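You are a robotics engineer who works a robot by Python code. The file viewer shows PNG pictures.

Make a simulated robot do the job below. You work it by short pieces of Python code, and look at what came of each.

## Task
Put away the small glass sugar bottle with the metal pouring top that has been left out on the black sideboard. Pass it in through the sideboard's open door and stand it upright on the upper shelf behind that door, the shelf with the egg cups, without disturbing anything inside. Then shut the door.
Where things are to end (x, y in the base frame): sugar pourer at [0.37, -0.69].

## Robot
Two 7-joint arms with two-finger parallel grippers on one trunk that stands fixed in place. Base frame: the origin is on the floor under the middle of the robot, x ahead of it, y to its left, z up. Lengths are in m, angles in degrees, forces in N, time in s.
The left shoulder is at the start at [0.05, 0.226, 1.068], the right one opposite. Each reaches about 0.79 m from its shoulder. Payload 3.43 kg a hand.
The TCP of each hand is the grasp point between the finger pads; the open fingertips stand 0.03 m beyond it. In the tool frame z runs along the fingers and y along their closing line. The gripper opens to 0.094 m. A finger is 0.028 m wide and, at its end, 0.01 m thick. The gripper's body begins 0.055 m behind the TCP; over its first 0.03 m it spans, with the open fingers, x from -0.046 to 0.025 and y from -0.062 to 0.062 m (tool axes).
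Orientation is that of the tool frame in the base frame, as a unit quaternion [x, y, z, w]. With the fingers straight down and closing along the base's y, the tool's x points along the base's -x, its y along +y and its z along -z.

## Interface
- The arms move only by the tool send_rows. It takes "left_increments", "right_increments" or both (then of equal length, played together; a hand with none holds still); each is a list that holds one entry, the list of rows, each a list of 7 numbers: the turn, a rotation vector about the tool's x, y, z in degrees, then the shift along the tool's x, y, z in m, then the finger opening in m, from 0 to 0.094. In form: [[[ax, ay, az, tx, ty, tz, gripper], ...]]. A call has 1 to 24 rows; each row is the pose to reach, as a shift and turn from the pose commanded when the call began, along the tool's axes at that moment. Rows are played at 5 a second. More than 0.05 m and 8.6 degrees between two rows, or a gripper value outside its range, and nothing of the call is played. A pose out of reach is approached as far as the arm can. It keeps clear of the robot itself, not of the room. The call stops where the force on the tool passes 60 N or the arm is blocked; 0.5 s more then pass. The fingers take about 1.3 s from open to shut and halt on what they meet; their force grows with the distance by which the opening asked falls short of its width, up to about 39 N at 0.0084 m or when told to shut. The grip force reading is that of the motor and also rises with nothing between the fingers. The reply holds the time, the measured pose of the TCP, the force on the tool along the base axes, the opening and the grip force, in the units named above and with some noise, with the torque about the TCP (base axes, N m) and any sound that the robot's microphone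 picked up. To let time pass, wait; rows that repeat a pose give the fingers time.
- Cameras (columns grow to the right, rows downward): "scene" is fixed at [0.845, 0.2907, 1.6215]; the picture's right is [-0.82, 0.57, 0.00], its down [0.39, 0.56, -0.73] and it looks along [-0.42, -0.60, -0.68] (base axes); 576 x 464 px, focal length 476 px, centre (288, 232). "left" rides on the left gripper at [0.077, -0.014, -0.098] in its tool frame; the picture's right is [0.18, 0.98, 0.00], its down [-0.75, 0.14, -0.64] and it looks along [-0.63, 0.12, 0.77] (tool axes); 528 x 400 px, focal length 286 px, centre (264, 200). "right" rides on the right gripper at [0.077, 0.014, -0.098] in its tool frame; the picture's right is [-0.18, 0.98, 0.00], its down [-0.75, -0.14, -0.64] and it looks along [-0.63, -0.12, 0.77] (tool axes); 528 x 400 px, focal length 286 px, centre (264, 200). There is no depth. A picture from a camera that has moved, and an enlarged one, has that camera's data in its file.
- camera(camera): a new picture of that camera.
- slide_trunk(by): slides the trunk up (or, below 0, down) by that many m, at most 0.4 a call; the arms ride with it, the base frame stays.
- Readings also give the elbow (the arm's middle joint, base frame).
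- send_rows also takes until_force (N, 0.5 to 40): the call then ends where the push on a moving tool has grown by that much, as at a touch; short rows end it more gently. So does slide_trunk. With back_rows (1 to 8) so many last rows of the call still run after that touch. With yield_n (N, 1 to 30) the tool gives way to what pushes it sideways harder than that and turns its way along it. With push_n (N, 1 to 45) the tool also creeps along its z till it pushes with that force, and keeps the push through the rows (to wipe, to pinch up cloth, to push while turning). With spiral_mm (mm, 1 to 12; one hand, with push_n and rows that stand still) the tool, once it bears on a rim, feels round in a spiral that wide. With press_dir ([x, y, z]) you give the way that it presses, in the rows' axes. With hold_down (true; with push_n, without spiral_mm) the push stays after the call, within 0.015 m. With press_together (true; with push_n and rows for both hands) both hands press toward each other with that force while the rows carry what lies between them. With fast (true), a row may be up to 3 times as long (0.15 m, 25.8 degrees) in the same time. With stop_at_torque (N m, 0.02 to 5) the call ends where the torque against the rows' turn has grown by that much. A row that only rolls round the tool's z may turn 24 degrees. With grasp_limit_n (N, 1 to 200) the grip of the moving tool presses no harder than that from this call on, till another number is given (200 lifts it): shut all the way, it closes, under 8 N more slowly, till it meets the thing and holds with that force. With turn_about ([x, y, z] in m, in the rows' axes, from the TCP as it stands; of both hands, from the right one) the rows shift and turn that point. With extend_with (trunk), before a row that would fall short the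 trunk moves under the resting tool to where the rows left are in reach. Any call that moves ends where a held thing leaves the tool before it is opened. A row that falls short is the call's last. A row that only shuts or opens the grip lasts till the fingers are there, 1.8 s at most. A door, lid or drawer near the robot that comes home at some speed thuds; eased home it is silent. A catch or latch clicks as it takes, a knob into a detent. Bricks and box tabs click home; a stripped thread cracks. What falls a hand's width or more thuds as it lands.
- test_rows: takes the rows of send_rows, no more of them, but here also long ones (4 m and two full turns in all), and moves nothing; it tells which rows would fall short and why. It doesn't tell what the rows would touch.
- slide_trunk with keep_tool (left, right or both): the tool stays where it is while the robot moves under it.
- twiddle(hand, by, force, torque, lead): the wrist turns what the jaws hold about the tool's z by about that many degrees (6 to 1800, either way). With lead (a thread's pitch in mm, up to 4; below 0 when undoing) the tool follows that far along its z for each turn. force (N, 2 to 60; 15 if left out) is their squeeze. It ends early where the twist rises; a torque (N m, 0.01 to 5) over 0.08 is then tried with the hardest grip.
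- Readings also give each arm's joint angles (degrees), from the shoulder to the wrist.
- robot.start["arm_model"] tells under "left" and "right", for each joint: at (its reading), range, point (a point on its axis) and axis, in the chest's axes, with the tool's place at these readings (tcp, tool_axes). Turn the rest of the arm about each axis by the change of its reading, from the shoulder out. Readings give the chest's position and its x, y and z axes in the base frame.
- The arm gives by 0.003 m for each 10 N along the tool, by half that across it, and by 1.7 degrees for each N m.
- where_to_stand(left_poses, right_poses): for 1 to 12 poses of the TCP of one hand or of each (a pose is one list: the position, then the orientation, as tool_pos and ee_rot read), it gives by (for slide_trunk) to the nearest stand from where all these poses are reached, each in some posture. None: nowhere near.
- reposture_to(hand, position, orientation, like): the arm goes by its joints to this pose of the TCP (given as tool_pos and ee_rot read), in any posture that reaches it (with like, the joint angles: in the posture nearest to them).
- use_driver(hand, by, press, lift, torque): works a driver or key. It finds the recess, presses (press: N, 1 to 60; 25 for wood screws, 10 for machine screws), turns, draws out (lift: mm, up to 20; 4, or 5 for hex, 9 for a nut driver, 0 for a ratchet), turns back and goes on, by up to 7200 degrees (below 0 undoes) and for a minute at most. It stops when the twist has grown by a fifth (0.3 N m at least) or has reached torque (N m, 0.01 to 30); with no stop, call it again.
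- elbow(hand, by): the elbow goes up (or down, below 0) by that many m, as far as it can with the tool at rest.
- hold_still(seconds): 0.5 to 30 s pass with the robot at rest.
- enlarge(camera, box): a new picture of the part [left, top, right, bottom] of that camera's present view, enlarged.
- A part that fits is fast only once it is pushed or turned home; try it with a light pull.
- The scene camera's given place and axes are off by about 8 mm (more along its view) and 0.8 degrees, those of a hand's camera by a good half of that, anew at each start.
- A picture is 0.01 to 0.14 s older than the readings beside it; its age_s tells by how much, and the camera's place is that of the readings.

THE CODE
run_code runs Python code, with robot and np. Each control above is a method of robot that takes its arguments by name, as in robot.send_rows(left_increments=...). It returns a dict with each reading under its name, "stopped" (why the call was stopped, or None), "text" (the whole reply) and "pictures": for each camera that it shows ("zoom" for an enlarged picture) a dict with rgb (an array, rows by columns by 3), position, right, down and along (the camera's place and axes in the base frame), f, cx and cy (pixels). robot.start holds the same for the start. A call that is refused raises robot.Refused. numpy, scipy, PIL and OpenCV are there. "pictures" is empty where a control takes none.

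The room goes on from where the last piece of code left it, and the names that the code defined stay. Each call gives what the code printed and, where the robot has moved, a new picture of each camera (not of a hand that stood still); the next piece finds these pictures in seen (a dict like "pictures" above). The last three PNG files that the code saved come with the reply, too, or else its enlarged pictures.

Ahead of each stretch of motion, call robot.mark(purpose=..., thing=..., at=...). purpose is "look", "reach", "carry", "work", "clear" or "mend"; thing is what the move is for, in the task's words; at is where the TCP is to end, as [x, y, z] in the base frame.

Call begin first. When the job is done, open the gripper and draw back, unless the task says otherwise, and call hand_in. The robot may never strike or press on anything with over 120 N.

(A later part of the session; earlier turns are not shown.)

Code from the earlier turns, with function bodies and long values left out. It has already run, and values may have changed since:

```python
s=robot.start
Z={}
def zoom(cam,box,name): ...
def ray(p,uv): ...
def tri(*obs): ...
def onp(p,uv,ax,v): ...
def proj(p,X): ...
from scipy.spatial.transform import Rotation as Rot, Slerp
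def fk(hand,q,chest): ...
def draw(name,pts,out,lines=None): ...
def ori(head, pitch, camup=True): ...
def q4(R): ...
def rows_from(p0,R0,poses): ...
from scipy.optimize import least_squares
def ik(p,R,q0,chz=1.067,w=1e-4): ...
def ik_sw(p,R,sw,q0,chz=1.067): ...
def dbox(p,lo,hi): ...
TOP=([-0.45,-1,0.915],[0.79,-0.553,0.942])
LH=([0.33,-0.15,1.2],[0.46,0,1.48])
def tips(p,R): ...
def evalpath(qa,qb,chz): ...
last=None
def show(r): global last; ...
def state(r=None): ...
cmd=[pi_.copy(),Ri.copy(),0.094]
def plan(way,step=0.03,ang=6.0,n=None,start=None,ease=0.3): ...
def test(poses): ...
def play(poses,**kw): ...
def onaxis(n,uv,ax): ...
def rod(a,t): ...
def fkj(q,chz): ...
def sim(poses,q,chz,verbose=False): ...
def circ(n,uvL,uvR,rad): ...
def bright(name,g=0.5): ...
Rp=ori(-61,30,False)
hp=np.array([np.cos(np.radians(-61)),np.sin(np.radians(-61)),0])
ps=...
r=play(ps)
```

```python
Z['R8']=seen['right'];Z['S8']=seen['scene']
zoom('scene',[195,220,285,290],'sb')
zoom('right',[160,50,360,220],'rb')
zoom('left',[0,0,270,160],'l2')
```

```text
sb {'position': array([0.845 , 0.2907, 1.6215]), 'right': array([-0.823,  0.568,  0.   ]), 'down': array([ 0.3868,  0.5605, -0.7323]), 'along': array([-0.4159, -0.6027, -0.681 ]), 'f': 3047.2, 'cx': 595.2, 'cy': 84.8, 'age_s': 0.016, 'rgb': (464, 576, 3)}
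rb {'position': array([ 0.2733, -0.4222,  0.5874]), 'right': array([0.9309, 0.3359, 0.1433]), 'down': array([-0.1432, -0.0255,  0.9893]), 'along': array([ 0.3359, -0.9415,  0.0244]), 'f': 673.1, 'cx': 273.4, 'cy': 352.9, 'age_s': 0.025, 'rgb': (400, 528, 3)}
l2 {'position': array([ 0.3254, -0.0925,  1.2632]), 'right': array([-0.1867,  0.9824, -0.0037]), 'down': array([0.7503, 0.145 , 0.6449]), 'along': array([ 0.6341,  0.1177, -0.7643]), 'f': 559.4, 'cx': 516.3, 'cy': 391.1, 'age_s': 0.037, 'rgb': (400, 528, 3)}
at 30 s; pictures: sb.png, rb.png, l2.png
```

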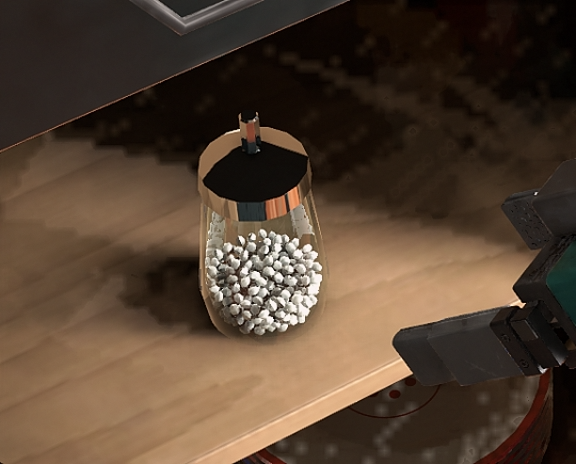

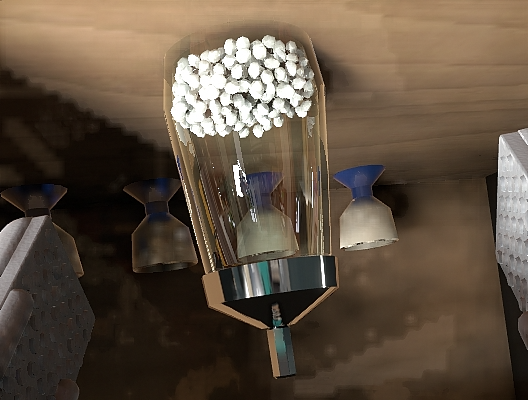

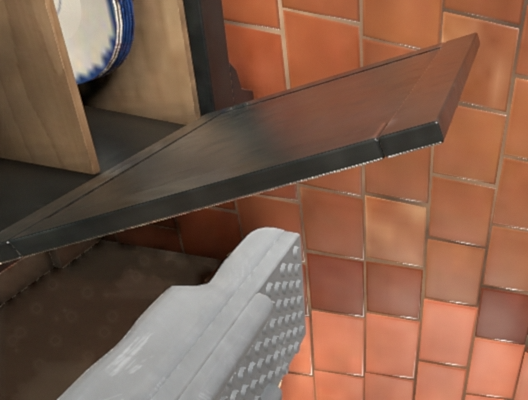

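```python
def mount(n):
    if n in('S','z_bottle','z_inside','z_door','s1','s2','s3','s4','zg','sb','sg','sarm'):return 0
    if n in('L','L1','L6','l1','l2'):return 2
    return 1
OBS={
'seamO':[('z_door',(411,211)),('r2',(407,201)),('l1',(411,139)),('l2',(382,158))],
'seamI':[('z_door',(417,203)),('r2',(400,192)),('l1',(407,122)),('l2',(377,139))],
'freeO':[('z_door',(460,236)),('l1',(469,124)),('l2',(443,141))],
'freeI':[('z_door',(466,225)),('l1',(463,106)),('l2',(437,122))],
'hingeO':[('z_door',(75,45)),('r2',(101,382)),('l1',(22,249))],
'hingeI':[('z_door',(83,38)),('r2',(94,371)),('l1',(15,233)),('R5hinge',(245,174))],
'hseamI':[('s1',(431,424)),('r4',(273,212)),('l1',(58,222)),('R5hinge',(331,157))],
'drawLL':[('s1',(362,401)),('R5hinge',(277,204))],
'drawLR':[('z_inside',(427,62)),('r1',(173,33))],
'shelf':[('r2',(104,276)),('l1',(128,163)),('R6c',(357,156)),('l2',(95,173))],
'h2':[('z_inside',(279,72)),('r1',(266,330))],
'tip0':[('z_bottle',(244,86)),('rb2',(296,344))],
'cap0':[('z_bottle',(256,153)),('rb2',(278,213))],
'tip1':[('sb',(248,112)),('rb',(285,376))],
'cap1':[('sb',(253,165)),('rb',(273,295))],
'corner':[('s1',(205,308)),('rb3',(428,139))],
'cup1b':[('R6a',(199,245)),('R7',(78,87)),('rb',(35,191))],
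'cup2b':[('R6a',(317,238)),('rb',(151,185))],
'cup1t':[('R5',(69,31)),('R6a',(220,325)),('R7',(95,152))],
'cup2t':[('R5',(126,36)),('R6a',(333,313)),('rb',(166,267))],
'cup4b':[('rb',(359,172)),('R7',(303,73))],
}
KN=[]
pL,RL=np.array(s['left_tool_pos']),Rot.from_quat(s['left_ee_rot']).as_matrix()
pR,RR=np.array(s['right_tool_pos']),Rot.from_quat(s['right_ee_rot']).as_matrix()
KN+=[('zg',(231,366),pL+RL@[0,-.048,.03]),('zg',(171,168),pR+RR@[0,-.048,.03]),('zg',(346,446),pL+RL@[0,.057,.03])]
p2,R2=np.array([0.4571,-0.5519,1.0346]),Rot.from_quat([0.35,0.791,-0.206,0.457]).as_matrix()
KN+=[('R2',(174,164),p2+R2@[0,-.049,.03]),('R2',(364,132),p2+R2@[0,.049,.03])]
def projc(n,X,c):
    p=Z[n];A=np.array([p['right'],p['down'],p['along']]);e=c[mount(n)]
    v=Rot.from_rotvec(e[3:]).apply(A@(X-p['position'])-e[:3])
    return np.array([p['cx']+p['f']*v[0]/v[2],p['cy']+p['f']*v[1]/v[2]])
names=list(OBS);X0=np.array([tri(*OBS[k])[0] for k in names])
sig=np.array([[.006,.006,.012]+[np.radians(.6)]*3,[.003,.003,.006]+[np.radians(.4)]*3,[.003,.003,.006]+[np.radians(.4)]*3])
def res(x):
    c=x[:18].reshape(3,6);X=x[18:].reshape(-1,3);r=[(c/sig).ravel()]
    for k,P in zip(names,X):
        for n,uv in OBS[k]: r.append((projc(n,P,c)-uv)/Z[n]['f']/(0.0015 if mount(n)==0 else 0.004))
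    for n,uv,P in KN: r.append((projc(n,P,c)-uv)/Z[n]['f']/(0.003 if mount(n)==0 else 0.01))
    return np.concatenate(r)
sol=least_squares(res,np.r_[np.zeros(18),X0.ravel()],loss='soft_l1')
CAL=sol.x[:18].reshape(3,6);print(CAL,np.sqrt(np.mean(sol.fun**2)))
PX=dict(zip(names,sol.x[18:].reshape(-1,3)))
for k in names:print(k,PX[k])
```

```text
[[-0.0022  0.0021  0.0091 -0.0053 -0.001  -0.0029]
 [-0.0027  0.0013  0.0038  0.0127 -0.0033 -0.0024]
 [ 0.001  -0.0015  0.0027 -0.0065  0.0018 -0.0016]] 0.4634858539795692
seamO [ 0.5008 -0.1792  0.7512]
seamI [ 0.4884 -0.1853  0.7466]
freeO [ 0.4783 -0.129   0.7511]
freeI [ 0.4649 -0.1362  0.7487]
hingeO [ 0.6857 -0.5776  0.7511]
hingeI [ 0.6726 -0.5836  0.7477]
hseamI [ 0.6502 -0.535   0.7476]
drawLL [ 0.6929 -0.5791  0.7658]
drawLR [ 0.2072 -0.5755  0.7666]
shelf [ 0.6912 -0.6189  0.475 ]
h2 [ 0.4092 -0.5759  0.8425]
tip0 [ 0.5307 -0.6107  1.0827]
cap0 [ 0.531  -0.6109  1.05  ]
tip1 [ 0.3707 -0.6924  0.6093]
cap1 [ 0.3708 -0.6923  0.5747]
corner [ 0.7859 -0.5555  0.9484]
cup1b [ 0.2886 -0.8838  0.4787]
cup2b [ 0.3715 -0.9139  0.4735]
cup1t [ 0.2877 -0.8901  0.5344]
cup2t [ 0.3669 -0.893   0.5351]
cup4b [ 0.557  -0.941   0.4645]
at 30 s; pictures: none, as the robot has not moved
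```

```python
H=np.array([0.688,-0.576]);rC=0.435;ct_=np.array([-0.014,-0.010,0.03])
def dpose(th,off=0.0,zc=0.712):
    u=np.clip(th/65.,0,1)
    R=ori(-84-22*u,48+20*u,False);a=np.radians(th)
    C=np.r_[H+rC*np.array([-np.cos(a),np.sin(a)])+off*np.array([np.sin(a),np.cos(a)]),zc]
    return C-R@ct_,R,0.0
def handpts(p,R,g):
    L=[]
    for x in(-.016,.016):
        for y in(-g/2-.012,g/2+.012):
            for z in(.03,0,-.03):L.append((x,y,z))
    nf=len(L)
    for x in np.linspace(-.046,.03,4):
        for y in np.linspace(-.062,.062,7):
            for z in(-.055,-.11):L.append((x,y,z))
    for x in(.065,.085,.105):
        for y in(-.003,.03):
            for z in(-.085,-.125):L.append((x,y,z))
    return p+np.array(L)@R.T,nf
def ddoor(X,th):
    a=np.radians(th);v=X[:,:2]-H;Q=np.c_[v@[-np.cos(a),np.sin(a)],v@[np.sin(a),np.cos(a)],X[:,2]]
    return np.array([dbox(q,[0,-.018,.18],[.497,0,.75]) for q in Q])
CAB=([-0.35,-1,0],[0.73,-0.577,0.92])
def report(ps,q0,ths):
    o=sim(ps,q0,0.9967)
    for (p,R,g),(q,pt),th in zip(ps,o,ths):
        X,nf=handpts(p,R,g);d=ddoor(X,th)
        print(p.round(3),round(g,3),q.round(0),'elb',pt[3].round(3),'wr',pt[5].round(3),'elbclr %.3f fing %.3f body %.3f cab %.3f left %.3f'%(dbox(pt[3],*TOP),d[:nf].min(),d[nf:].min(),min(dbox(x,*CAB) for x in X[nf:]),dbox(pt[5]+[0,0,.07],*LH)))
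    return o[-1][0]
qn=np.array(last['right_joint angles'])
pa,Ra,_=dpose(65.2,0.035)
way=[([0.335,-0.46,0.64],ori(-70,46,False),.06),([0.385,-0.35,0.765],ori(-84,58,False),.02),([0.46,-0.25,0.815],ori(-96,65,False),0),(pa+[-0.008,-0.008,0.075],ori(-104,68,False),0),(pa,Ra,0)]
psA=plan(way,step=0.036);print(len(psA))
qa=report(psA,qn,[65.2]*len(psA))
ths=np.linspace(65.2,0,12);psB=[dpose(t) for t in ths];print()
qb=report(psB,qa,ths)
print(test(psA+psB))
```

```text
22
[ 0.317 -0.53   0.591] 0.087 [-25.  40.   4. 106. -14. -69.  87.] elb [-0.032 -0.42   0.778] wr [ 0.254 -0.397  0.71 ] elbclr 0.191 fing 0.244 body 0.238 cab 0.033 left 0.493
[ 0.32  -0.518  0.598] 0.082 [-24.  39.   4. 109. -13. -73.  86.] elb [-0.029 -0.418  0.774] wr [ 0.259 -0.385  0.721] elbclr 0.195 fing 0.239 body 0.229 cab 0.045 left 0.477
[ 0.323 -0.502  0.609] 0.076 [-22.  38.   3. 111. -12. -78.  84.] elb [-0.022 -0.414  0.77 ] wr [ 0.267 -0.371  0.735] elbclr 0.201 fing 0.231 body 0.217 cab 0.061 left 0.457
[ 0.328 -0.483  0.622] 0.069 [-20.  37.   2. 114. -10. -84.  83.] elb [-0.013 -0.41   0.763] wr [ 0.277 -0.355  0.753] elbclr 0.209 fing 0.221 body 0.203 cab 0.078 left 0.433
[ 0.334 -0.462  0.638] 0.061 [-16.  36.   1. 117.  -9. -91.  82.] elb [ 0.002 -0.404  0.755] wr [ 0.288 -0.338  0.774] elbclr 0.218 fing 0.211 body 0.186 cab 0.098 left 0.405
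[ 0.342 -0.441  0.659] 0.054 [ -11.   34.   -1.  120.   -8. -100.   81.] elb [ 0.023 -0.396  0.746] wr [ 0.302 -0.32   0.8  ] elbclr 0.230 fing 0.197 body 0.167 cab 0.120 left 0.372
[ 0.35  -0.418  0.687] 0.045 [  -4.   32.   -3.  122.   -8. -110.   80.] elb [ 0.053 -0.387  0.739] wr [ 0.318 -0.302  0.833] elbclr 0.242 fing 0.183 body 0.146 cab 0.142 left 0.334
[ 0.36  -0.397  0.715] 0.037 [   4.   30.   -5.  123.   -8. -119.   79.] elb [ 0.088 -0.376  0.735] wr [ 0.335 -0.285  0.867] elbclr 0.253 fing 0.168 body 0.129 cab 0.164 left 0.296
[ 0.371 -0.375  0.742] 0.029 [  12.   27.   -7.  123.   -8. -128.   79.] elb [ 0.126 -0.362  0.736] wr [ 0.353 -0.269  0.898] elbclr 0.262 fing 0.152 body 0.112 cab 0.186 left 0.260
[ 0.384 -0.352  0.764] 0.021 [  20.   24.  -10.  120.   -9. -135.   79.] elb [ 0.163 -0.345  0.741] wr [ 0.373 -0.251  0.924] elbclr 0.271 fing 0.137 body 0.097 cab 0.209 left 0.229
[ 0.4   -0.326  0.782] 0.015 [  27.   20.  -12.  117.  -11. -140.   81.] elb [ 0.196 -0.325  0.749] wr [ 0.394 -0.231  0.946] elbclr 0.283 fing 0.118 body 0.081 cab 0.235 left 0.201
[ 0.42  -0.3    0.799] 0.01 [  33.   15.  -15.  111.  -13. -143.   84.] elb [ 0.228 -0.301  0.761] wr [ 0.419 -0.209  0.966] elbclr 0.295 fing 0.095 body 0.078 cab 0.263 left 0.174
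[ 0.442 -0.272  0.811] 0.004 [  39.   10.  -16.  104.  -15. -144.   87.] elb [ 0.254 -0.274  0.776] wr [ 0.446 -0.188  0.981] elbclr 0.312 fing 0.071 body 0.090 cab 0.284 left 0.153
[ 0.464 -0.245  0.815] 0.0 [  43.    5.  -16.   97.  -16. -143.   91.] elb [ 0.271 -0.247  0.788] wr [ 0.473 -0.166  0.987] elbclr 0.331 fing 0.047 body 0.099 cab 0.306 left 0.144
[ 0.491 -0.213  0.814] 0.0 [  47.   -0.  -16.   87.  -17. -140.   96.] elb [ 0.286 -0.218  0.805] wr [ 0.503 -0.137  0.988] elbclr 0.353 fing 0.031 body 0.102 cab 0.335 left 0.148
[ 0.52  -0.182  0.813] 0.0 [  52.   -6.  -15.   75.  -18. -135.  102.] elb [ 0.301 -0.19   0.827] wr [ 0.534 -0.108  0.988] elbclr 0.374 fing 0.030 body 0.102 cab 0.364 left 0.160
[ 0.539 -0.161  0.811] 0.0 [  56.   -9.  -14.   66.  -18. -132.  106.] elb [ 0.309 -0.172  0.846] wr [ 0.555 -0.09   0.987] elbclr 0.387 fing 0.042 body 0.104 cab 0.382 left 0.172
[ 0.547 -0.153  0.808] 0.0 [  58.  -11.  -13.   62.  -18. -130.  109.] elb [ 0.313 -0.165  0.854] wr [ 0.564 -0.084  0.984] elbclr 0.392 fing 0.043 body 0.105 cab 0.388 left 0.179
[ 0.55  -0.149  0.792] 0.0 [  57.  -11.  -12.   59.  -18. -127.  110.] elb [ 0.31  -0.163  0.852] wr [ 0.569 -0.08   0.968] elbclr 0.395 fing 0.034 body 0.093 cab 0.391 left 0.195
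[ 0.552 -0.147  0.77 ] 0.0 [  56.  -11.  -12.   57.  -18. -124.  112.] elb [ 0.307 -0.161  0.846] wr [ 0.571 -0.078  0.946] elbclr 0.398 fing 0.031 body 0.074 cab 0.392 left 0.215
[ 0.553 -0.146  0.75 ] 0.0 [  54.  -12.  -12.   56.  -18. -121.  113.] elb [ 0.303 -0.16   0.84 ] wr [ 0.573 -0.078  0.926] elbclr 0.400 fing 0.032 body 0.057 cab 0.393 left 0.233
[ 0.554 -0.146  0.735] 0.0 [  54.  -12.  -12.   54.  -18. -119.  114.] elb [ 0.3   -0.16   0.836] wr [ 0.573 -0.078  0.911] elbclr 0.401 fing 0.032 body 0.045 cab 0.393 left 0.247

[ 0.522 -0.161  0.735] 0.0 [  46.   -9.  -13.   69.  -19. -126.  111.] elb [ 0.279 -0.172  0.803] wr [ 0.541 -0.092  0.911] elbclr 0.397 fing 0.000 body 0.035 cab 0.378 left 0.234
[ 0.481 -0.18   0.734] 0.0 [  38.   -6.  -16.   83.  -20. -132.  107.] elb [ 0.252 -0.19   0.772] wr [ 0.5   -0.106  0.908] elbclr 0.390 fing 0.000 body 0.034 cab 0.362 left 0.226
[ 0.443 -0.204  0.733] 0.0 [  32.   -1.  -18.   95.  -21. -136.  103.] elb [ 0.227 -0.214  0.749] wr [ 0.461 -0.124  0.904] elbclr 0.378 fing 0.000 body 0.034 cab 0.343 left 0.226
[ 0.408 -0.232  0.732] 0.0 [  26.    4.  -18.  106.  -20. -139.   99.] elb [ 0.201 -0.241  0.733] wr [ 0.423 -0.145  0.901] elbclr 0.361 fing 0.000 body 0.034 cab 0.319 left 0.229
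[ 0.376 -0.263  0.731] 0.0 [  21.   10.  -18.  114.  -20. -141.   96.] elb [ 0.174 -0.271  0.722] wr [ 0.389 -0.171  0.897] elbclr 0.341 fing 0.000 body 0.036 cab 0.293 left 0.234
[ 0.347 -0.297  0.73 ] 0.0 [  15.   16.  -15.  122.  -18. -140.   93.] elb [ 0.144 -0.302  0.717] wr [ 0.357 -0.199  0.893] elbclr 0.320 fing 0.000 body 0.039 cab 0.263 left 0.242
[ 0.322 -0.334  0.73 ] 0.0 [   8.   21.  -10.  128.  -15. -138.   90.] elb [ 0.111 -0.331  0.718] wr [ 0.329 -0.231  0.889] elbclr 0.296 fing 0.000 body 0.040 cab 0.230 left 0.254
[ 0.301 -0.373  0.729] 0.0 [   1.   26.   -4.  132.  -12. -134.   87.] elb [ 0.076 -0.358  0.724] wr [ 0.305 -0.265  0.885] elbclr 0.273 fing 0.000 body 0.041 cab 0.195 left 0.272
[ 0.284 -0.414  0.728] 0.0 [  -7.   30.    5.  134.   -8. -128.   84.] elb [ 0.04  -0.38   0.735] wr [ 0.284 -0.301  0.88 ] elbclr 0.250 fing 0.000 body 0.044 cab 0.159 left 0.295
[ 0.271 -0.457  0.727] 0.0 [ -14.   33.   14.  133.   -3. -120.   80.] elb [ 0.008 -0.395  0.748] wr [ 0.267 -0.339  0.876] elbclr 0.230 fing 0.000 body 0.047 cab 0.116 left 0.323
[ 0.263 -0.5    0.726] 0.0 [ -20.   35.   23.  131.    0. -112.   77.] elb [-0.017 -0.405  0.761] wr [ 0.255 -0.378  0.871] elbclr 0.214 fing 0.000 body 0.051 cab 0.073 left 0.353
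[ 0.26  -0.545  0.725] 0.0 [ -24.   36.   30.  127.    3. -103.   72.] elb [-0.033 -0.413  0.772] wr [ 0.246 -0.418  0.866] elbclr 0.200 fing 0.000 body 0.054 cab 0.028 left 0.385
right hand would fall short: row 7, 8, 9, 10, 11, 12, 13, 14, 15, 16, 17, 18, 19, 20, 21, 22, 23, 24 (row 7: the arm would meet the robot's body; short by 0.014 m and 2.0 degrees; another posture of the arm reaches the last pose; with extend_with the robot looks for a place from which the rows are in reach)
at 30 s; pictures: scene
```

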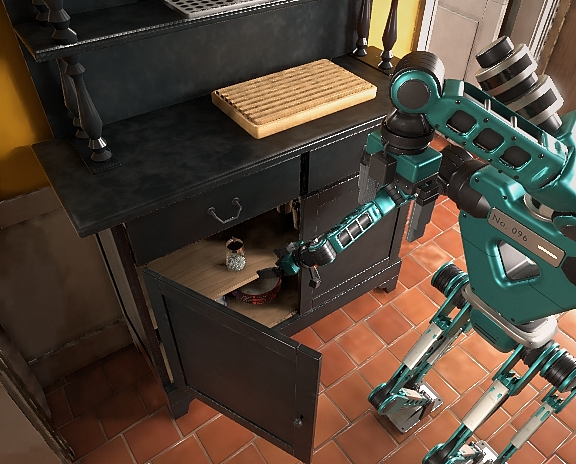

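```python
def report(ps,q0,ths,chz):
    o=sim(ps,q0,chz)
    for (p,R,g),(q,pt),th in zip(ps,o,ths):
        X,nf=handpts(p,R,g);d=ddoor(X,th)
        print(p.round(3),round(g,3),q.round(0),'elb',pt[3].round(3),'elbclr %.3f fing %.3f body %.3f cab %.3f %.3f left %.3f'%(dbox(pt[3],*TOP),d[:nf].min(),d[nf:].min(),min(dbox(x,*CAB) for x in X[:nf]),min(dbox(x,*CAB) for x in X[nf:]),dbox(pt[5]+[0,0,1.067-chz],*LH)))
    return o[-1][0]
def dpose(th,off=0.0,zc=0.712):
    u=np.clip(th/65.,0,1)
    R=ori(-80-16*u,46+20*u,False);a=np.radians(th)
    C=np.r_[H+rC*np.array([-np.cos(a),np.sin(a)])+off*np.array([np.sin(a),np.cos(a)]),zc]
    return C-R@ct_,R,0.0
DZ=0.2
ps0=plan([([0.325,-0.455,0.60],ori(-68,46,False),.05)],step=0.026,ang=4)
q_=report(ps0,qn,[65.2]*len(ps0),0.9967);print()
pa,Ra,_=dpose(65.2,0.035)
wayA=[([0.40,-0.335,0.815],ori(-82,58,False),.01),([0.47,-0.24,0.82],ori(-91,64,False),0),(pa+[-0.008,-0.008,0.075],ori(-95,66,False),0),(pa,Ra,0)]
psA=plan(wayA,step=0.036,start=[ps0[-1][0]+[0,0,DZ],ps0[-1][1],ps0[-1][2]]);print(len(psA))
qa=report(psA,q_,[65.2]*len(psA),0.9967+DZ)
ths=np.linspace(65.2,0,12);psB=[dpose(t) for t in ths];print()
qb=report(psB,qa,ths,0.9967+DZ)
print(test(ps0+[(p-[0,0,DZ],R,g) for p,R,g in psA+psB]))
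```

```text
[ 0.316 -0.529  0.587] 0.085 [-25.  39.   4. 106. -14. -69.  87.] elb [-0.033 -0.419  0.777] elbclr 0.192 fing 0.245 body 0.238 cab 0.000 0.033 left 0.496
[ 0.319 -0.508  0.591] 0.075 [-24.  38.   3. 108. -13. -74.  86.] elb [-0.028 -0.413  0.77 ] elbclr 0.201 fing 0.239 body 0.226 cab 0.018 0.053 left 0.478
[ 0.321 -0.487  0.594] 0.065 [-22.  37.   1. 111. -13. -78.  85.] elb [-0.023 -0.407  0.763] elbclr 0.211 fing 0.232 body 0.213 cab 0.042 0.073 left 0.461
[ 0.324 -0.466  0.598] 0.055 [-20.  35.  -1. 113. -12. -83.  84.] elb [-0.016 -0.399  0.755] elbclr 0.222 fing 0.226 body 0.200 cab 0.066 0.094 left 0.445
[ 0.325 -0.455  0.6  ] 0.05 [-19.  34.  -2. 114. -12. -85.  84.] elb [-0.012 -0.395  0.752] elbclr 0.228 fing 0.222 body 0.194 cab 0.078 0.104 left 0.437

17
[ 0.33  -0.445  0.802] 0.047 [-17.  33.  -3. 114. -12. -87.  84.] elb [-0.004 -0.389  0.946] elbclr 0.164 fing 0.218 body 0.199 cab 0.089 0.113 left 0.429
[ 0.339 -0.432  0.804] 0.042 [-13.  31.  -4. 113. -13. -91.  84.] elb [ 0.009 -0.38   0.938] elbclr 0.173 fing 0.207 body 0.187 cab 0.104 0.127 left 0.418
[ 0.349 -0.414  0.806] 0.036 [ -9.  28.  -6. 112. -13. -95.  84.] elb [ 0.027 -0.368  0.929] elbclr 0.185 fing 0.193 body 0.172 cab 0.124 0.145 left 0.406
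[ 0.363 -0.391  0.809] 0.029 [ -4.  25.  -8. 111. -14. -99.  84.] elb [ 0.05  -0.352  0.92 ] elbclr 0.201 fing 0.176 body 0.154 cab 0.149 0.167 left 0.392
[ 0.38  -0.365  0.812] 0.02 [   1.   21.  -10.  108.  -14. -104.   85.] elb [ 0.077 -0.331  0.913] elbclr 0.222 fing 0.155 body 0.134 cab 0.178 0.193 left 0.378
[ 0.399 -0.337  0.815] 0.011 [   7.   17.  -12.  104.  -15. -108.   87.] elb [ 0.106 -0.308  0.909] elbclr 0.245 fing 0.132 body 0.112 cab 0.208 0.222 left 0.364
[ 0.418 -0.309  0.817] 0.007 [  12.   12.  -13.   99.  -17. -110.   89.] elb [ 0.132 -0.286  0.91 ] elbclr 0.268 fing 0.106 body 0.097 cab 0.238 0.250 left 0.355
[ 0.439 -0.281  0.819] 0.004 [  17.    8.  -14.   93.  -18. -112.   92.] elb [ 0.157 -0.263  0.914] elbclr 0.290 fing 0.080 body 0.093 cab 0.267 0.279 left 0.347
[ 0.459 -0.254  0.82 ] 0.001 [  22.    4.  -15.   87.  -19. -112.   95.] elb [ 0.181 -0.241  0.922] elbclr 0.312 fing 0.056 body 0.099 cab 0.295 0.307 left 0.341
[ 0.481 -0.226  0.82 ] 0.0 [  27.   -0.  -15.   79.  -19. -111.   99.] elb [ 0.204 -0.219  0.934] elbclr 0.334 fing 0.038 body 0.105 cab 0.324 0.332 left 0.340
[ 0.507 -0.193  0.818] 0.0 [  33.   -5.  -16.   68.  -20. -108.  103.] elb [ 0.231 -0.195  0.953] elbclr 0.358 fing 0.034 body 0.105 cab 0.357 0.363 left 0.344
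[ 0.53  -0.164  0.814] 0.0 [  39.   -9.  -15.   56.  -20. -104.  108.] elb [ 0.255 -0.174  0.977] elbclr 0.381 fing 0.036 body 0.103 cab 0.385 0.390 left 0.351
[ 0.542 -0.15   0.808] 0.0 [  43.  -11.  -15.   47.  -20. -101.  111.] elb [ 0.268 -0.164  0.994] elbclr 0.393 fing 0.044 body 0.101 cab 0.399 0.402 left 0.359
[ 0.546 -0.146  0.793] 0.0 [ 45. -12. -14.  40. -20. -96. 113.] elb [ 0.275 -0.159  1.002] elbclr 0.398 fing 0.035 body 0.088 cab 0.403 0.405 left 0.375
[ 0.549 -0.144  0.77 ] 0.0 [ 48. -12. -14.  30. -20. -90. 116.] elb [ 0.284 -0.155  1.015] elbclr 0.405 fing 0.031 body 0.069 cab 0.405 0.407 left 0.398
[ 0.55  -0.143  0.749] 0.0 [ 55. -14. -13.  14. -19. -81. 119.] elb [ 0.301 -0.147  1.043] elbclr 0.418 fing 0.032 body 0.051 cab 0.406 0.408 left 0.419
[ 0.55  -0.143  0.734] 0.0 [ 58. -15. -13.   5. -19. -75. 122.] elb [ 0.305 -0.145  1.051] elbclr 0.422 fing 0.032 body 0.037 cab 0.406 0.408 left 0.429

[ 0.518 -0.157  0.734] 0.0 [ 71. -17. -12. -25. -18. -59. 127.] elb [ 0.329 -0.13   1.121] elbclr 0.459 fing 0.000 body 0.031 cab 0.392 0.394 left 0.428
[ 0.478 -0.177  0.733] 0.0 [ 78. -20. -13. -44. -19. -48. 131.] elb [ 0.331 -0.116  1.155] elbclr 0.486 fing 0.000 body 0.031 cab 0.371 0.377 left 0.426
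[ 0.44  -0.201  0.732] 0.0 [ 81. -22. -16. -57. -21. -39. 134.] elb [ 0.328 -0.104  1.171] elbclr 0.504 fing 0.000 body 0.031 cab 0.347 0.357 left 0.429
[ 0.404 -0.229  0.731] 0.0 [ 82. -24. -19. -68. -22. -30. 137.] elb [ 0.324 -0.094  1.176] elbclr 0.516 fing 0.000 body 0.031 cab 0.319 0.333 left 0.433
[ 0.372 -0.26   0.73 ] 0.0 [ 81. -26. -23. -76. -24. -22. 140.] elb [ 0.319 -0.084  1.172] elbclr 0.522 fing 0.000 body 0.032 cab 0.287 0.306 left 0.437
[ 0.344 -0.295  0.73 ] 0.0 [ 78. -28. -29. -82. -25. -14. 144.] elb [ 0.313 -0.076  1.158] elbclr 0.524 fing 0.000 body 0.034 cab 0.252 0.272 left 0.443
[ 0.319 -0.332  0.729] 0.0 [ 73. -28. -36. -86. -26.  -7. 146.] elb [ 0.305 -0.07   1.136] elbclr 0.521 fing 0.000 body 0.037 cab 0.214 0.236 left 0.452
[ 0.298 -0.371  0.728] 0.0 [ 67. -28. -44. -89. -26.   1. 148.] elb [ 0.295 -0.069  1.106] elbclr 0.511 fing 0.000 body 0.038 cab 0.174 0.197 left 0.464
[ 0.281 -0.413  0.727] 0.0 [ 60. -26. -53. -90. -24.   8. 149.] elb [ 0.285 -0.077  1.073] elbclr 0.494 fing 0.000 body 0.040 cab 0.132 0.157 left 0.481
[ 0.268 -0.456  0.726] 0.0 [ 53. -22. -60. -89. -21.  13. 148.] elb [ 0.276 -0.093  1.04 ] elbclr 0.470 fing 0.000 body 0.044 cab 0.089 0.114 left 0.500
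[ 0.261 -0.499  0.725] 0.0 [ 48. -17. -65. -86. -19.  17. 147.] elb [ 0.267 -0.119  1.012] elbclr 0.440 fing 0.000 body 0.048 cab 0.044 0.071 left 0.522
[ 0.257 -0.544  0.724] 0.0 [ 44. -11. -69. -81. -17.  20. 146.] elb [ 0.26  -0.15   0.989] elbclr 0.406 fing 0.000 body 0.052 cab 0.000 0.027 left 0.547
every row is in reach
at 30 s; pictures: scene
```

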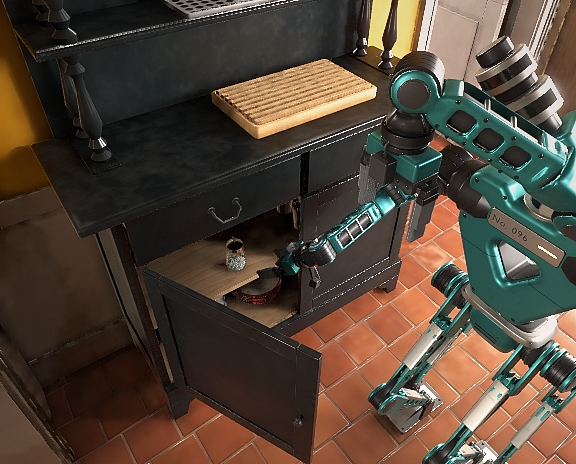

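```python
def dpose(th,off=0.0,zc=0.712):
    u=np.clip(th/65.,0,1)
    R=ori(-80-4*u,46+19*u**1.3,False);a=np.radians(th)
    C=np.r_[H+rC*np.array([-np.cos(a),np.sin(a)])+off*np.array([np.sin(a),np.cos(a)]),zc]
    return C-R@ct_,R,0.0
DZ=0.16
ps0=plan([([0.325,-0.46,0.605],ori(-64,42,False),.05)],step=0.026,ang=4)
q_=report(ps0,qn,[65.2]*len(ps0),0.9967);print()
pa,Ra,_=dpose(65.2,0.032)
wayA=[([0.40,-0.345,0.805],ori(-66,47,False),.01),([0.475,-0.245,0.815],ori(-70,53,False),0),(pa+[-0.006,-0.008,0.07],ori(-78,60,False),0),(pa,Ra,0)]
psA=plan(wayA,step=0.036,start=[ps0[-1][0]+[0,0,DZ],ps0[-1][1],ps0[-1][2]]);print(len(psA))
qa=report(psA,q_,[65.2]*len(psA),0.9967+DZ)
ths=np.linspace(65.2,0,12);psB=[dpose(t) for t in ths];print()
qb=report(psB,qa,ths,0.9967+DZ)
print(test(ps0+[(p-[0,0,DZ],R,g) for p,R,g in psA+psB]))
```

```text
[ 0.316 -0.53   0.588] 0.085 [-26.  40.   4. 106. -15. -68.  87.] elb [-0.034 -0.42   0.778] elbclr 0.191 fing 0.245 body 0.238 cab 0.000 0.033 left 0.497
[ 0.319 -0.51   0.592] 0.075 [-25.  39.   3. 109. -15. -72.  86.] elb [-0.032 -0.415  0.773] elbclr 0.198 fing 0.239 body 0.228 cab 0.015 0.052 left 0.481
[ 0.321 -0.49   0.598] 0.065 [-24.  37.   1. 111. -15. -76.  85.] elb [-0.029 -0.41   0.768] elbclr 0.205 fing 0.234 body 0.217 cab 0.038 0.071 left 0.465
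[ 0.324 -0.47   0.602] 0.055 [-22.  36.  -1. 114. -16. -79.  85.] elb [-0.025 -0.404  0.762] elbclr 0.214 fing 0.228 body 0.206 cab 0.060 0.089 left 0.450
[ 0.325 -0.46   0.605] 0.05 [-22.  35.  -2. 115. -16. -81.  84.] elb [-0.023 -0.401  0.759] elbclr 0.218 fing 0.225 body 0.201 cab 0.071 0.099 left 0.443

17
[ 0.33  -0.451  0.769] 0.047 [-20.  35.  -3. 115. -16. -83.  84.] elb [-0.016 -0.398  0.915] elbclr 0.155 fing 0.218 body 0.196 cab 0.081 0.108 left 0.434
[ 0.338 -0.438  0.775] 0.042 [-17.  34.  -5. 116. -16. -86.  83.] elb [-0.005 -0.392  0.908] elbclr 0.161 fing 0.208 body 0.185 cab 0.095 0.120 left 0.421
[ 0.349 -0.421  0.783] 0.036 [-13.  32.  -7. 116. -17. -90.  81.] elb [ 0.009 -0.384  0.9  ] elbclr 0.169 fing 0.194 body 0.170 cab 0.114 0.137 left 0.405
[ 0.363 -0.4    0.791] 0.029 [ -9.  30. -10. 116. -18. -94.  80.] elb [ 0.029 -0.373  0.891] elbclr 0.182 fing 0.177 body 0.153 cab 0.137 0.157 left 0.388
[ 0.38  -0.375  0.799] 0.02 [ -3.  27. -13. 115. -19. -98.  79.] elb [ 0.054 -0.357  0.882] elbclr 0.198 fing 0.156 body 0.133 cab 0.164 0.182 left 0.370
[ 0.399 -0.347  0.805] 0.011 [   2.   23.  -16.  113.  -21. -102.   78.] elb [ 0.081 -0.338  0.876] elbclr 0.218 fing 0.133 body 0.114 cab 0.194 0.208 left 0.355
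[ 0.419 -0.32   0.809] 0.007 [   8.   19.  -19.  109.  -22. -105.   78.] elb [ 0.109 -0.316  0.872] elbclr 0.240 fing 0.107 body 0.097 cab 0.222 0.235 left 0.343
[ 0.44  -0.292  0.812] 0.005 [  13.   14.  -21.  104.  -23. -108.   79.] elb [ 0.136 -0.294  0.873] elbclr 0.263 fing 0.080 body 0.079 cab 0.250 0.261 left 0.333
[ 0.461 -0.265  0.814] 0.002 [  18.   10.  -23.   98.  -24. -109.   80.] elb [ 0.162 -0.27   0.877] elbclr 0.285 fing 0.055 body 0.070 cab 0.278 0.288 left 0.326
[ 0.481 -0.237  0.815] 0.0 [  23.    5.  -23.   91.  -24. -109.   82.] elb [ 0.185 -0.246  0.885] elbclr 0.309 fing 0.035 body 0.077 cab 0.308 0.316 left 0.322
[ 0.503 -0.202  0.813] 0.0 [  28.   -0.  -24.   82.  -25. -109.   86.] elb [ 0.211 -0.215  0.898] elbclr 0.338 fing 0.029 body 0.092 cab 0.343 0.351 left 0.320
[ 0.524 -0.168  0.809] 0.0 [  34.   -6.  -23.   71.  -25. -107.   91.] elb [ 0.233 -0.187  0.916] elbclr 0.366 fing 0.027 body 0.090 cab 0.377 0.384 left 0.322
[ 0.535 -0.15   0.804] 0.0 [  37.   -9.  -22.   64.  -24. -105.   94.] elb [ 0.246 -0.172  0.93 ] elbclr 0.381 fing 0.034 body 0.088 cab 0.396 0.402 left 0.326
[ 0.539 -0.146  0.791] 0.0 [  38.  -10.  -20.   59.  -24. -103.   97.] elb [ 0.25  -0.167  0.935] elbclr 0.386 fing 0.034 body 0.079 cab 0.401 0.406 left 0.337
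[ 0.541 -0.143  0.769] 0.0 [ 39. -11. -19.  54. -23. -99. 100.] elb [ 0.253 -0.163  0.938] elbclr 0.390 fing 0.029 body 0.060 cab 0.405 0.409 left 0.358
[ 0.542 -0.142  0.748] 0.0 [ 40. -11. -17.  48. -22. -95. 102.] elb [ 0.256 -0.161  0.942] elbclr 0.392 fing 0.030 body 0.044 cab 0.407 0.410 left 0.377
[ 0.542 -0.141  0.733] 0.0 [ 41. -11. -17.  44. -22. -92. 104.] elb [ 0.258 -0.16   0.944] elbclr 0.393 fing 0.030 body 0.032 cab 0.407 0.411 left 0.391

[ 0.513 -0.155  0.733] 0.0 [ 32.  -9. -18.  59. -22. -98. 101.] elb [ 0.227 -0.173  0.914] elbclr 0.380 fing 0.000 body 0.028 cab 0.394 0.397 left 0.387
[ 0.473 -0.175  0.732] 0.0 [  23.   -5.  -19.   73.  -24. -102.   99.] elb [ 0.187 -0.19   0.887] elbclr 0.364 fing 0.000 body 0.028 cab 0.373 0.379 left 0.388
[ 0.435 -0.199  0.731] 0.0 [  16.   -2.  -21.   84.  -25. -105.   98.] elb [ 0.15  -0.21   0.869] elbclr 0.346 fing 0.000 body 0.027 cab 0.348 0.358 left 0.393
[ 0.4   -0.227  0.73 ] 0.0 [   9.    3.  -21.   93.  -26. -106.   97.] elb [ 0.114 -0.233  0.859] elbclr 0.325 fing 0.000 body 0.027 cab 0.319 0.332 left 0.397
[ 0.368 -0.259  0.729] 0.0 [   2.    7.  -20.  101.  -26. -106.   96.] elb [ 0.08  -0.257  0.855] elbclr 0.302 fing 0.000 body 0.029 cab 0.287 0.302 left 0.402
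[ 0.34  -0.293  0.728] 0.0 [  -4.   12.  -18.  106.  -25. -104.   95.] elb [ 0.048 -0.282  0.858] elbclr 0.277 fing 0.000 body 0.031 cab 0.252 0.270 left 0.408
[ 0.316 -0.33   0.727] 0.0 [ -10.   17.  -14.  111.  -24. -102.   95.] elb [ 0.019 -0.308  0.865] elbclr 0.250 fing 0.000 body 0.034 cab 0.214 0.234 left 0.417
[ 0.295 -0.37   0.727] 0.0 [-15.  21. -10. 113. -21. -98.  94.] elb [-0.006 -0.332  0.877] elbclr 0.224 fing 0.000 body 0.036 cab 0.174 0.196 left 0.431
[ 0.279 -0.412  0.726] 0.0 [-20.  26.  -5. 114. -18. -93.  94.] elb [-0.027 -0.354  0.892] elbclr 0.200 fing 0.000 body 0.038 cab 0.132 0.156 left 0.448
[ 0.267 -0.455  0.725] 0.0 [-25.  29.   0. 112. -15. -87.  94.] elb [-0.042 -0.374  0.908] elbclr 0.179 fing 0.000 body 0.042 cab 0.089 0.115 left 0.467
[ 0.26  -0.499  0.724] 0.0 [-28.  33.   5. 109. -12. -82.  93.] elb [-0.05  -0.392  0.922] elbclr 0.161 fing 0.000 body 0.047 cab 0.044 0.072 left 0.489
[ 0.257 -0.544  0.724] 0.0 [-29.  36.  10. 105.  -8. -76.  92.] elb [-0.051 -0.408  0.935] elbclr 0.145 fing 0.000 body 0.052 cab 0.000 0.027 left 0.513
every row is in reach
at 30 s; pictures: scene
```

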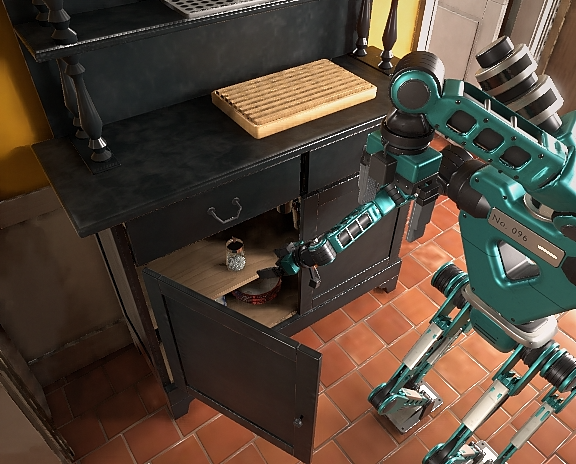

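```python
robot.mark(purpose='reach',thing='sideboard door',at=[float(v) for v in pa.round(3)])
r=play(ps0)
assert not r['stopped']
r=robot.slide_trunk(by=DZ);show(r);cmd[0]=cmd[0]+[0,0,DZ];print(state()[0]-cmd[0])
assert not r['stopped'] and np.linalg.norm(state()[0]-cmd[0])<0.005
wayA=[([0.40,-0.345,0.805],ori(-66,47,False),.01),([0.475,-0.245,0.82],ori(-70,52,False),0),(pa+[-0.005,-0.007,0.076],ori(-78,59,False),0),(pa,Ra,0)]
psA=plan(wayA,step=0.03);t=test(psA);print(len(psA),t)
if 'every row' in t: r=play(psA)
```

```text
stopped: None
  clock 31.6
  right_tool_pos [0.3254, -0.4618, 0.6077]
  right_ee_rot [0.481, 0.777, -0.213, 0.345]
  right_force [-0.2, -0.1, 1.0]
  right_ft_torque [-0.04, -0.01, 0.0]
  right_grip_width 0.0548
  right_gripper_force 0.0
  right_joint angles [-21.8, 35.7, -1.5, 114.8, -15.4, -80.5, 83.9]
  right_elbow [-0.0218, -0.4025, 0.761]
  chest position [-0.0002, -0.0013, 0.9967]
  trunk travel left (down, up) [-0.025, 0.242]
  * right joints allow a turn about the tool's z of [100.0, -300.0]
  err [ 0.0004 -0.0018  0.0027] 0.53
stopped: None
  clock 34.0
  right_tool_pos [0.3251, -0.4622, 0.7661]
  right_ee_rot [0.481, 0.777, -0.213, 0.346]
  right_force [0.1, -0.4, 0.7]
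  right_ft_torque [0.0, 0.02, 0.01]
  right_grip_width 0.0499
  right_gripper_force 0.0
  right_joint angles [-21.9, 36.1, -1.7, 114.7, -15.2, -80.4, 84.4]
  right_elbow [-0.0238, -0.4038, 0.921]
  chest position [0.0004, 0.0002, 1.157]
  trunk travel left (down, up) [-0.185, 0.082]
[ 0.0001 -0.0022  0.0011]
20 every row is in reach
stopped: None
  clock 38.5
  right_tool_pos [0.54, -0.1414, 0.7356]
  right_ee_rot [0.652, 0.726, -0.146, 0.16]
  right_force [-0.3, 0.1, 0.2]
  right_ft_torque [0.03, -0.02, 0.01]
  right_grip_width 0.0
  right_gripper_force 20.4
  right_joint angles [40.3, -11.8, -15.5, 45.3, -23.1, -92.9, 103.2]
  right_elbow [0.2589, -0.1596, 0.9463]
  chest position [0.0004, 0.0002, 1.157]
  trunk travel left (down, up) [-0.185, 0.082]
  * right joints allow a turn about the tool's z of [70.0, -300.0]
  err [-0.0019  0.      0.0023] 0.22
at 38 s; pictures: scene, right, left
```

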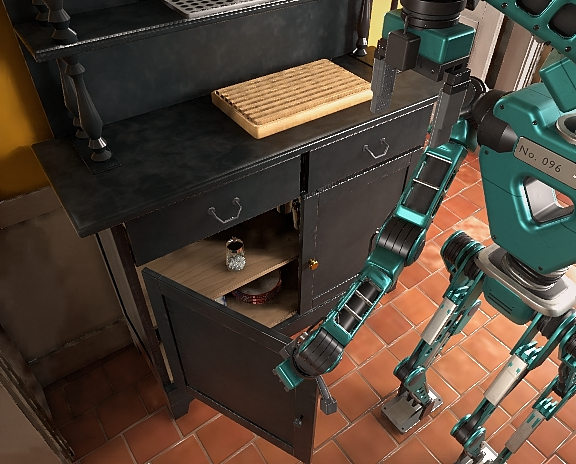

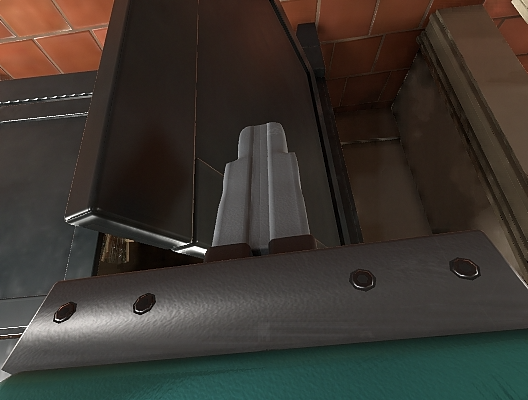

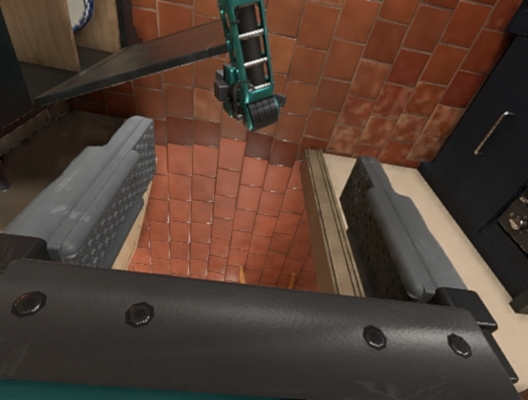

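```python
Z['R9']=seen['right']
for k in ('freeO','freeI','seamO'): print(k,projc('R9',PX[k],CAL))
fo=tri(('R9',(92,211)),('l2',(443,141)),('z_door',(460,236)));print(fo)
print('rail bottom',onaxis('R9',(197,158),PX['seamO'][:2]),'top',onaxis('R9',(194,245),PX['seamO'][:2]))
assert np.linalg.norm(fo[0]-PX['freeO'])<0.012
# 24 rows: close the gap, then the arc, easing in and out
gap=0.032;thE=3.5;Ltot=gap+rC*np.radians(65.2-thE)
v=np.array([.3,.4,.45,.55,.75,.9]+[1]*11+[.9,.8,.68,.55,.42,.3,.2]);S_=np.cumsum(v)/v.sum()*Ltot
psB=[dpose(65.2,gap-x,0.715) if x<gap else dpose(65.2-np.degrees((x-gap)/rC),0,0.715) for x in S_]
t=test(psB);print(len(psB),Ltot/v.sum(),t)
robot.mark(purpose='work',thing='sideboard door',at=[float(x) for x in dpose(0,0,0.715)[0].round(3)])
if 'every row' in t: r=play(psB);print(r['text'])
```

```text
freeO [ 99.5505 223.1308]
freeI [ 77.7488 226.7551]
seamO [197.1418 251.6031]
(array([ 0.48  , -0.126 ,  0.7471]), array([0.0033, 0.0052, 0.002 ]))
rail bottom (array([ 0.5006, -0.1791,  0.6883]), np.float64(-0.00013995759905861745)) top (array([ 0.5004, -0.1791,  0.745 ]), np.float64(-0.0003688354477286503))
24 0.027496573878517477 every row is in reach
stopped: None
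  clock 43.8
  right_tool_pos [0.2582, -0.5205, 0.7292]
  right_ee_rot [0.595, 0.713, -0.237, 0.285]
  right_force [0.1, -0.5, -0.5]
  right_ft_torque [-0.03, 0.0, 0.05]
  right_grip_width 0.0
  right_gripper_force 19.4
  right_joint angles [-28.9, 34.3, 8.2, 108.4, -9.8, -79.1, 91.7]
  right_elbow [-0.0519, -0.3974, 0.9316]
  chest position [0.0004, 0.0002, 1.1574]
  trunk travel left (down, up) [-0.185, 0.082]
  * right joints allow a turn about the tool's z of [110.0, -310.0]
  * heard click
  err [-0.0002 -0.0031  0.0021] 0.56
clock: 43.8
left_tool_pos: [0.4023, -0.0793, 1.3257]
left_ee_rot: [-0.002, 1.0, -0.001, 0.0]
left_force: [-0.6, 0.2, -0.9]
left_ft_torque: [0.03, -0.01, -0.01]
left_grip_width: 0.0939
left_gripper_force: 0.0
left_joint angles: [140.2, -16.5, -105.9, 31.1, -38.0, 115.4, -126.9]
left_elbow: [0.2359, 0.1202, 1.371]
right_tool_pos: [0.2582, -0.5205, 0.7292]
right_ee_rot: [0.595, 0.713, -0.237, 0.285]
right_force: [0.1, -0.5, -0.5]
right_ft_torque: [-0.03, 0.0, 0.05]
right_grip_width: 0.0
right_gripper_force: 19.4
right_joint angles: [-28.9, 34.3, 8.2, 108.4, -9.8, -79.1, 91.7]
right_elbow: [-0.0519, -0.3974, 0.9316]
right joints allow a turn about the tool's z of: [110.0, -310.0]
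trunk travel left (down, up): [-0.185, 0.082]
chest position: [0.0004, 0.0002, 1.1574]
chest axes: [[1.0, 0.0, 0.0], [0.0, 1.0, 0.0], [0.0, 0.0, 1.0]]
heard: click
at 44 s; pictures: scene, right
```

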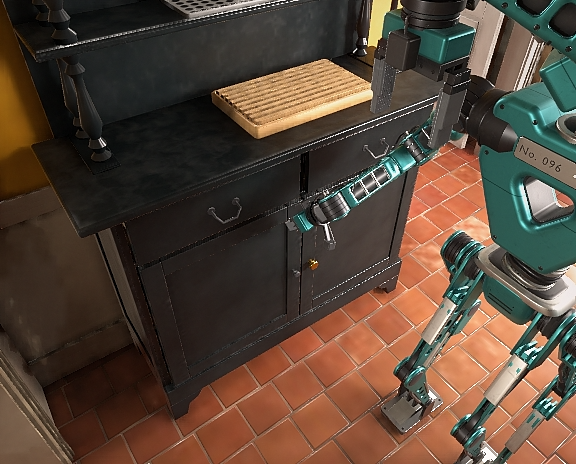

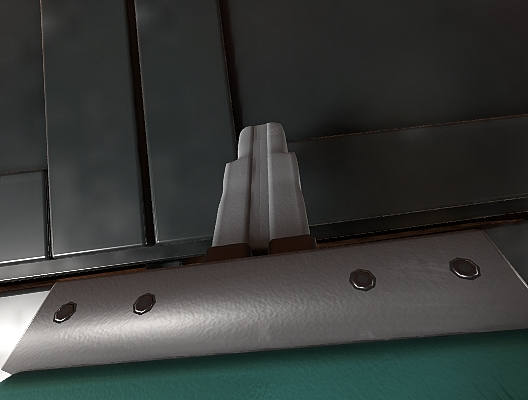

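```python
zoom('right',[20,160,240,300],'seam');bright('seam',0.6)
zoom('scene',[255,240,355,340],'seam2');bright('seam2',0.6)
```

```text
seam {'position': array([ 0.2507, -0.3959,  0.7478]), 'right': array([0.9912, 0.0409, 0.126 ]), 'down': array([-0.1199, -0.1283,  0.9845]), 'along': array([ 0.0564, -0.9909, -0.1223]), 'f': 686.6, 'cx': 585.6, 'cy': 128.0, 'age_s': 0.032, 'rgb': (400, 528, 3)}
seam2 {'position': array([0.845 , 0.2907, 1.6215]), 'right': array([-0.823,  0.568,  0.   ]), 'down': array([ 0.3868,  0.5605, -0.7323]), 'along': array([-0.4159, -0.6027, -0.681 ]), 'f': 2209.2, 'cx': 209.1, 'cy': -37.1, 'age_s': 0.023, 'rgb': (464, 576, 3)}
at 44 s; pictures: seam.png, seam2.png
```

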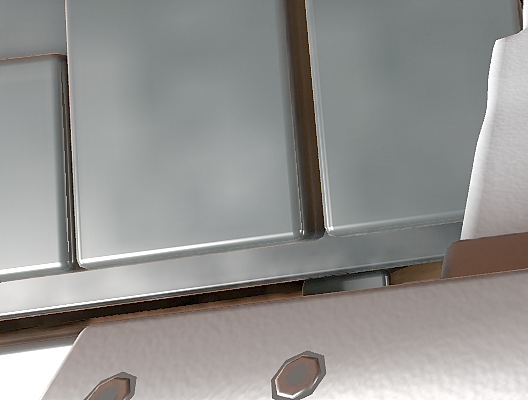

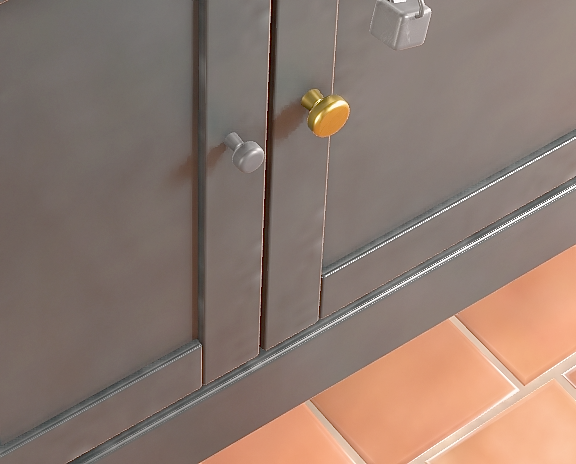

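```python
pe=[0.28,-0.40,0.755]
robot.mark(purpose='clear',thing='sideboard door',at=pe)
ps=plan([(cmd[0]+[0.004,0.03,0.005],cmd[1],0.015),(pe,ori(-76,44,False),0.094)],n=8)
ps=[(p,R,0.0 if i<1 else 0.094) for i,(p,R,g) in enumerate(ps)]
print(test(ps));r=play(ps)
zoom('scene',[110,150,430,420],'final');bright('final',0.65)
```

```text
every row is in reach
stopped: None
  clock 45.7
  right_tool_pos [0.2809, -0.4009, 0.7582]
  right_ee_rot [0.564, 0.727, -0.24, 0.309]
  right_force [0.3, 0.0, 0.1]
  right_ft_torque [0.02, -0.01, 0.02]
  right_grip_width 0.0939
  right_gripper_force 0.0
  right_joint angles [-22.0, 27.1, -8.4, 119.8, -24.7, -95.4, 92.3]
  right_elbow [-0.0332, -0.3629, 0.8969]
  chest position [0.0004, 0.0002, 1.1569]
  trunk travel left (down, up) [-0.185, 0.082]
  * right joints allow a turn about the tool's z of [90.0, -320.0]
  err [ 0.0009 -0.0009  0.0032] 0.39
final {'position': array([0.845 , 0.2907, 1.6215]), 'right': array([-0.823,  0.568,  0.   ]), 'down': array([ 0.3868,  0.5605, -0.7323]), 'along': array([-0.4159, -0.6027, -0.681 ]), 'f': 818.2, 'cx': 318.9, 'cy': 140.9, 'age_s': 0.046, 'rgb': (464, 576, 3)}
at 46 s; pictures: scene, right, final.png
```

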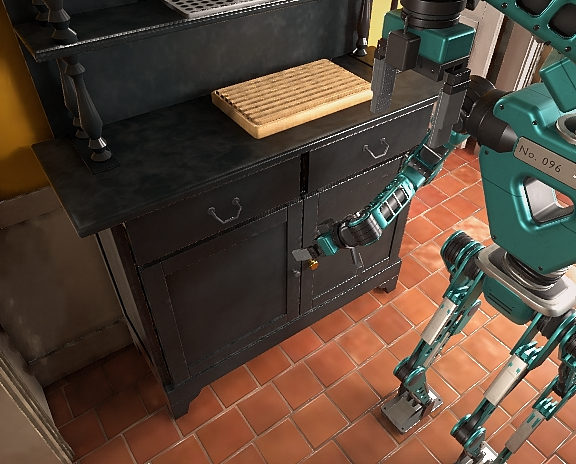

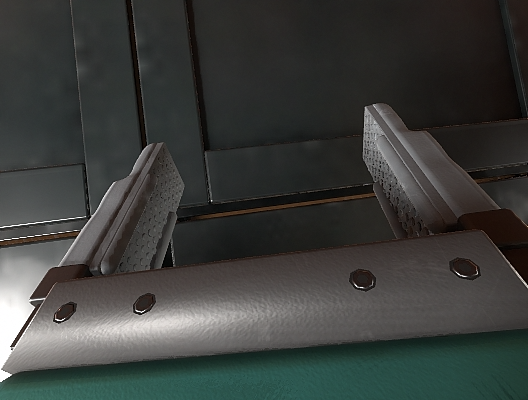

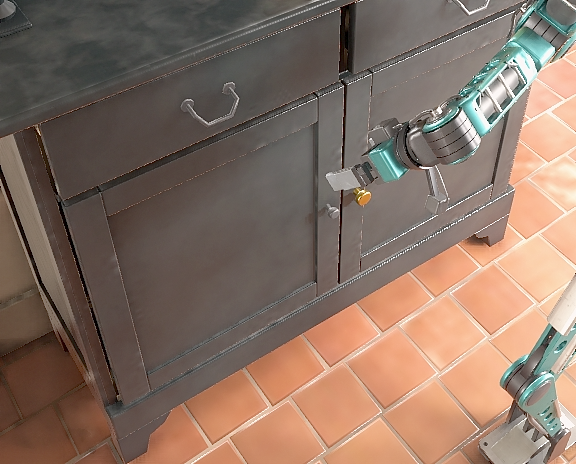

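Request:
hand_in()

```text
Handed in.
```

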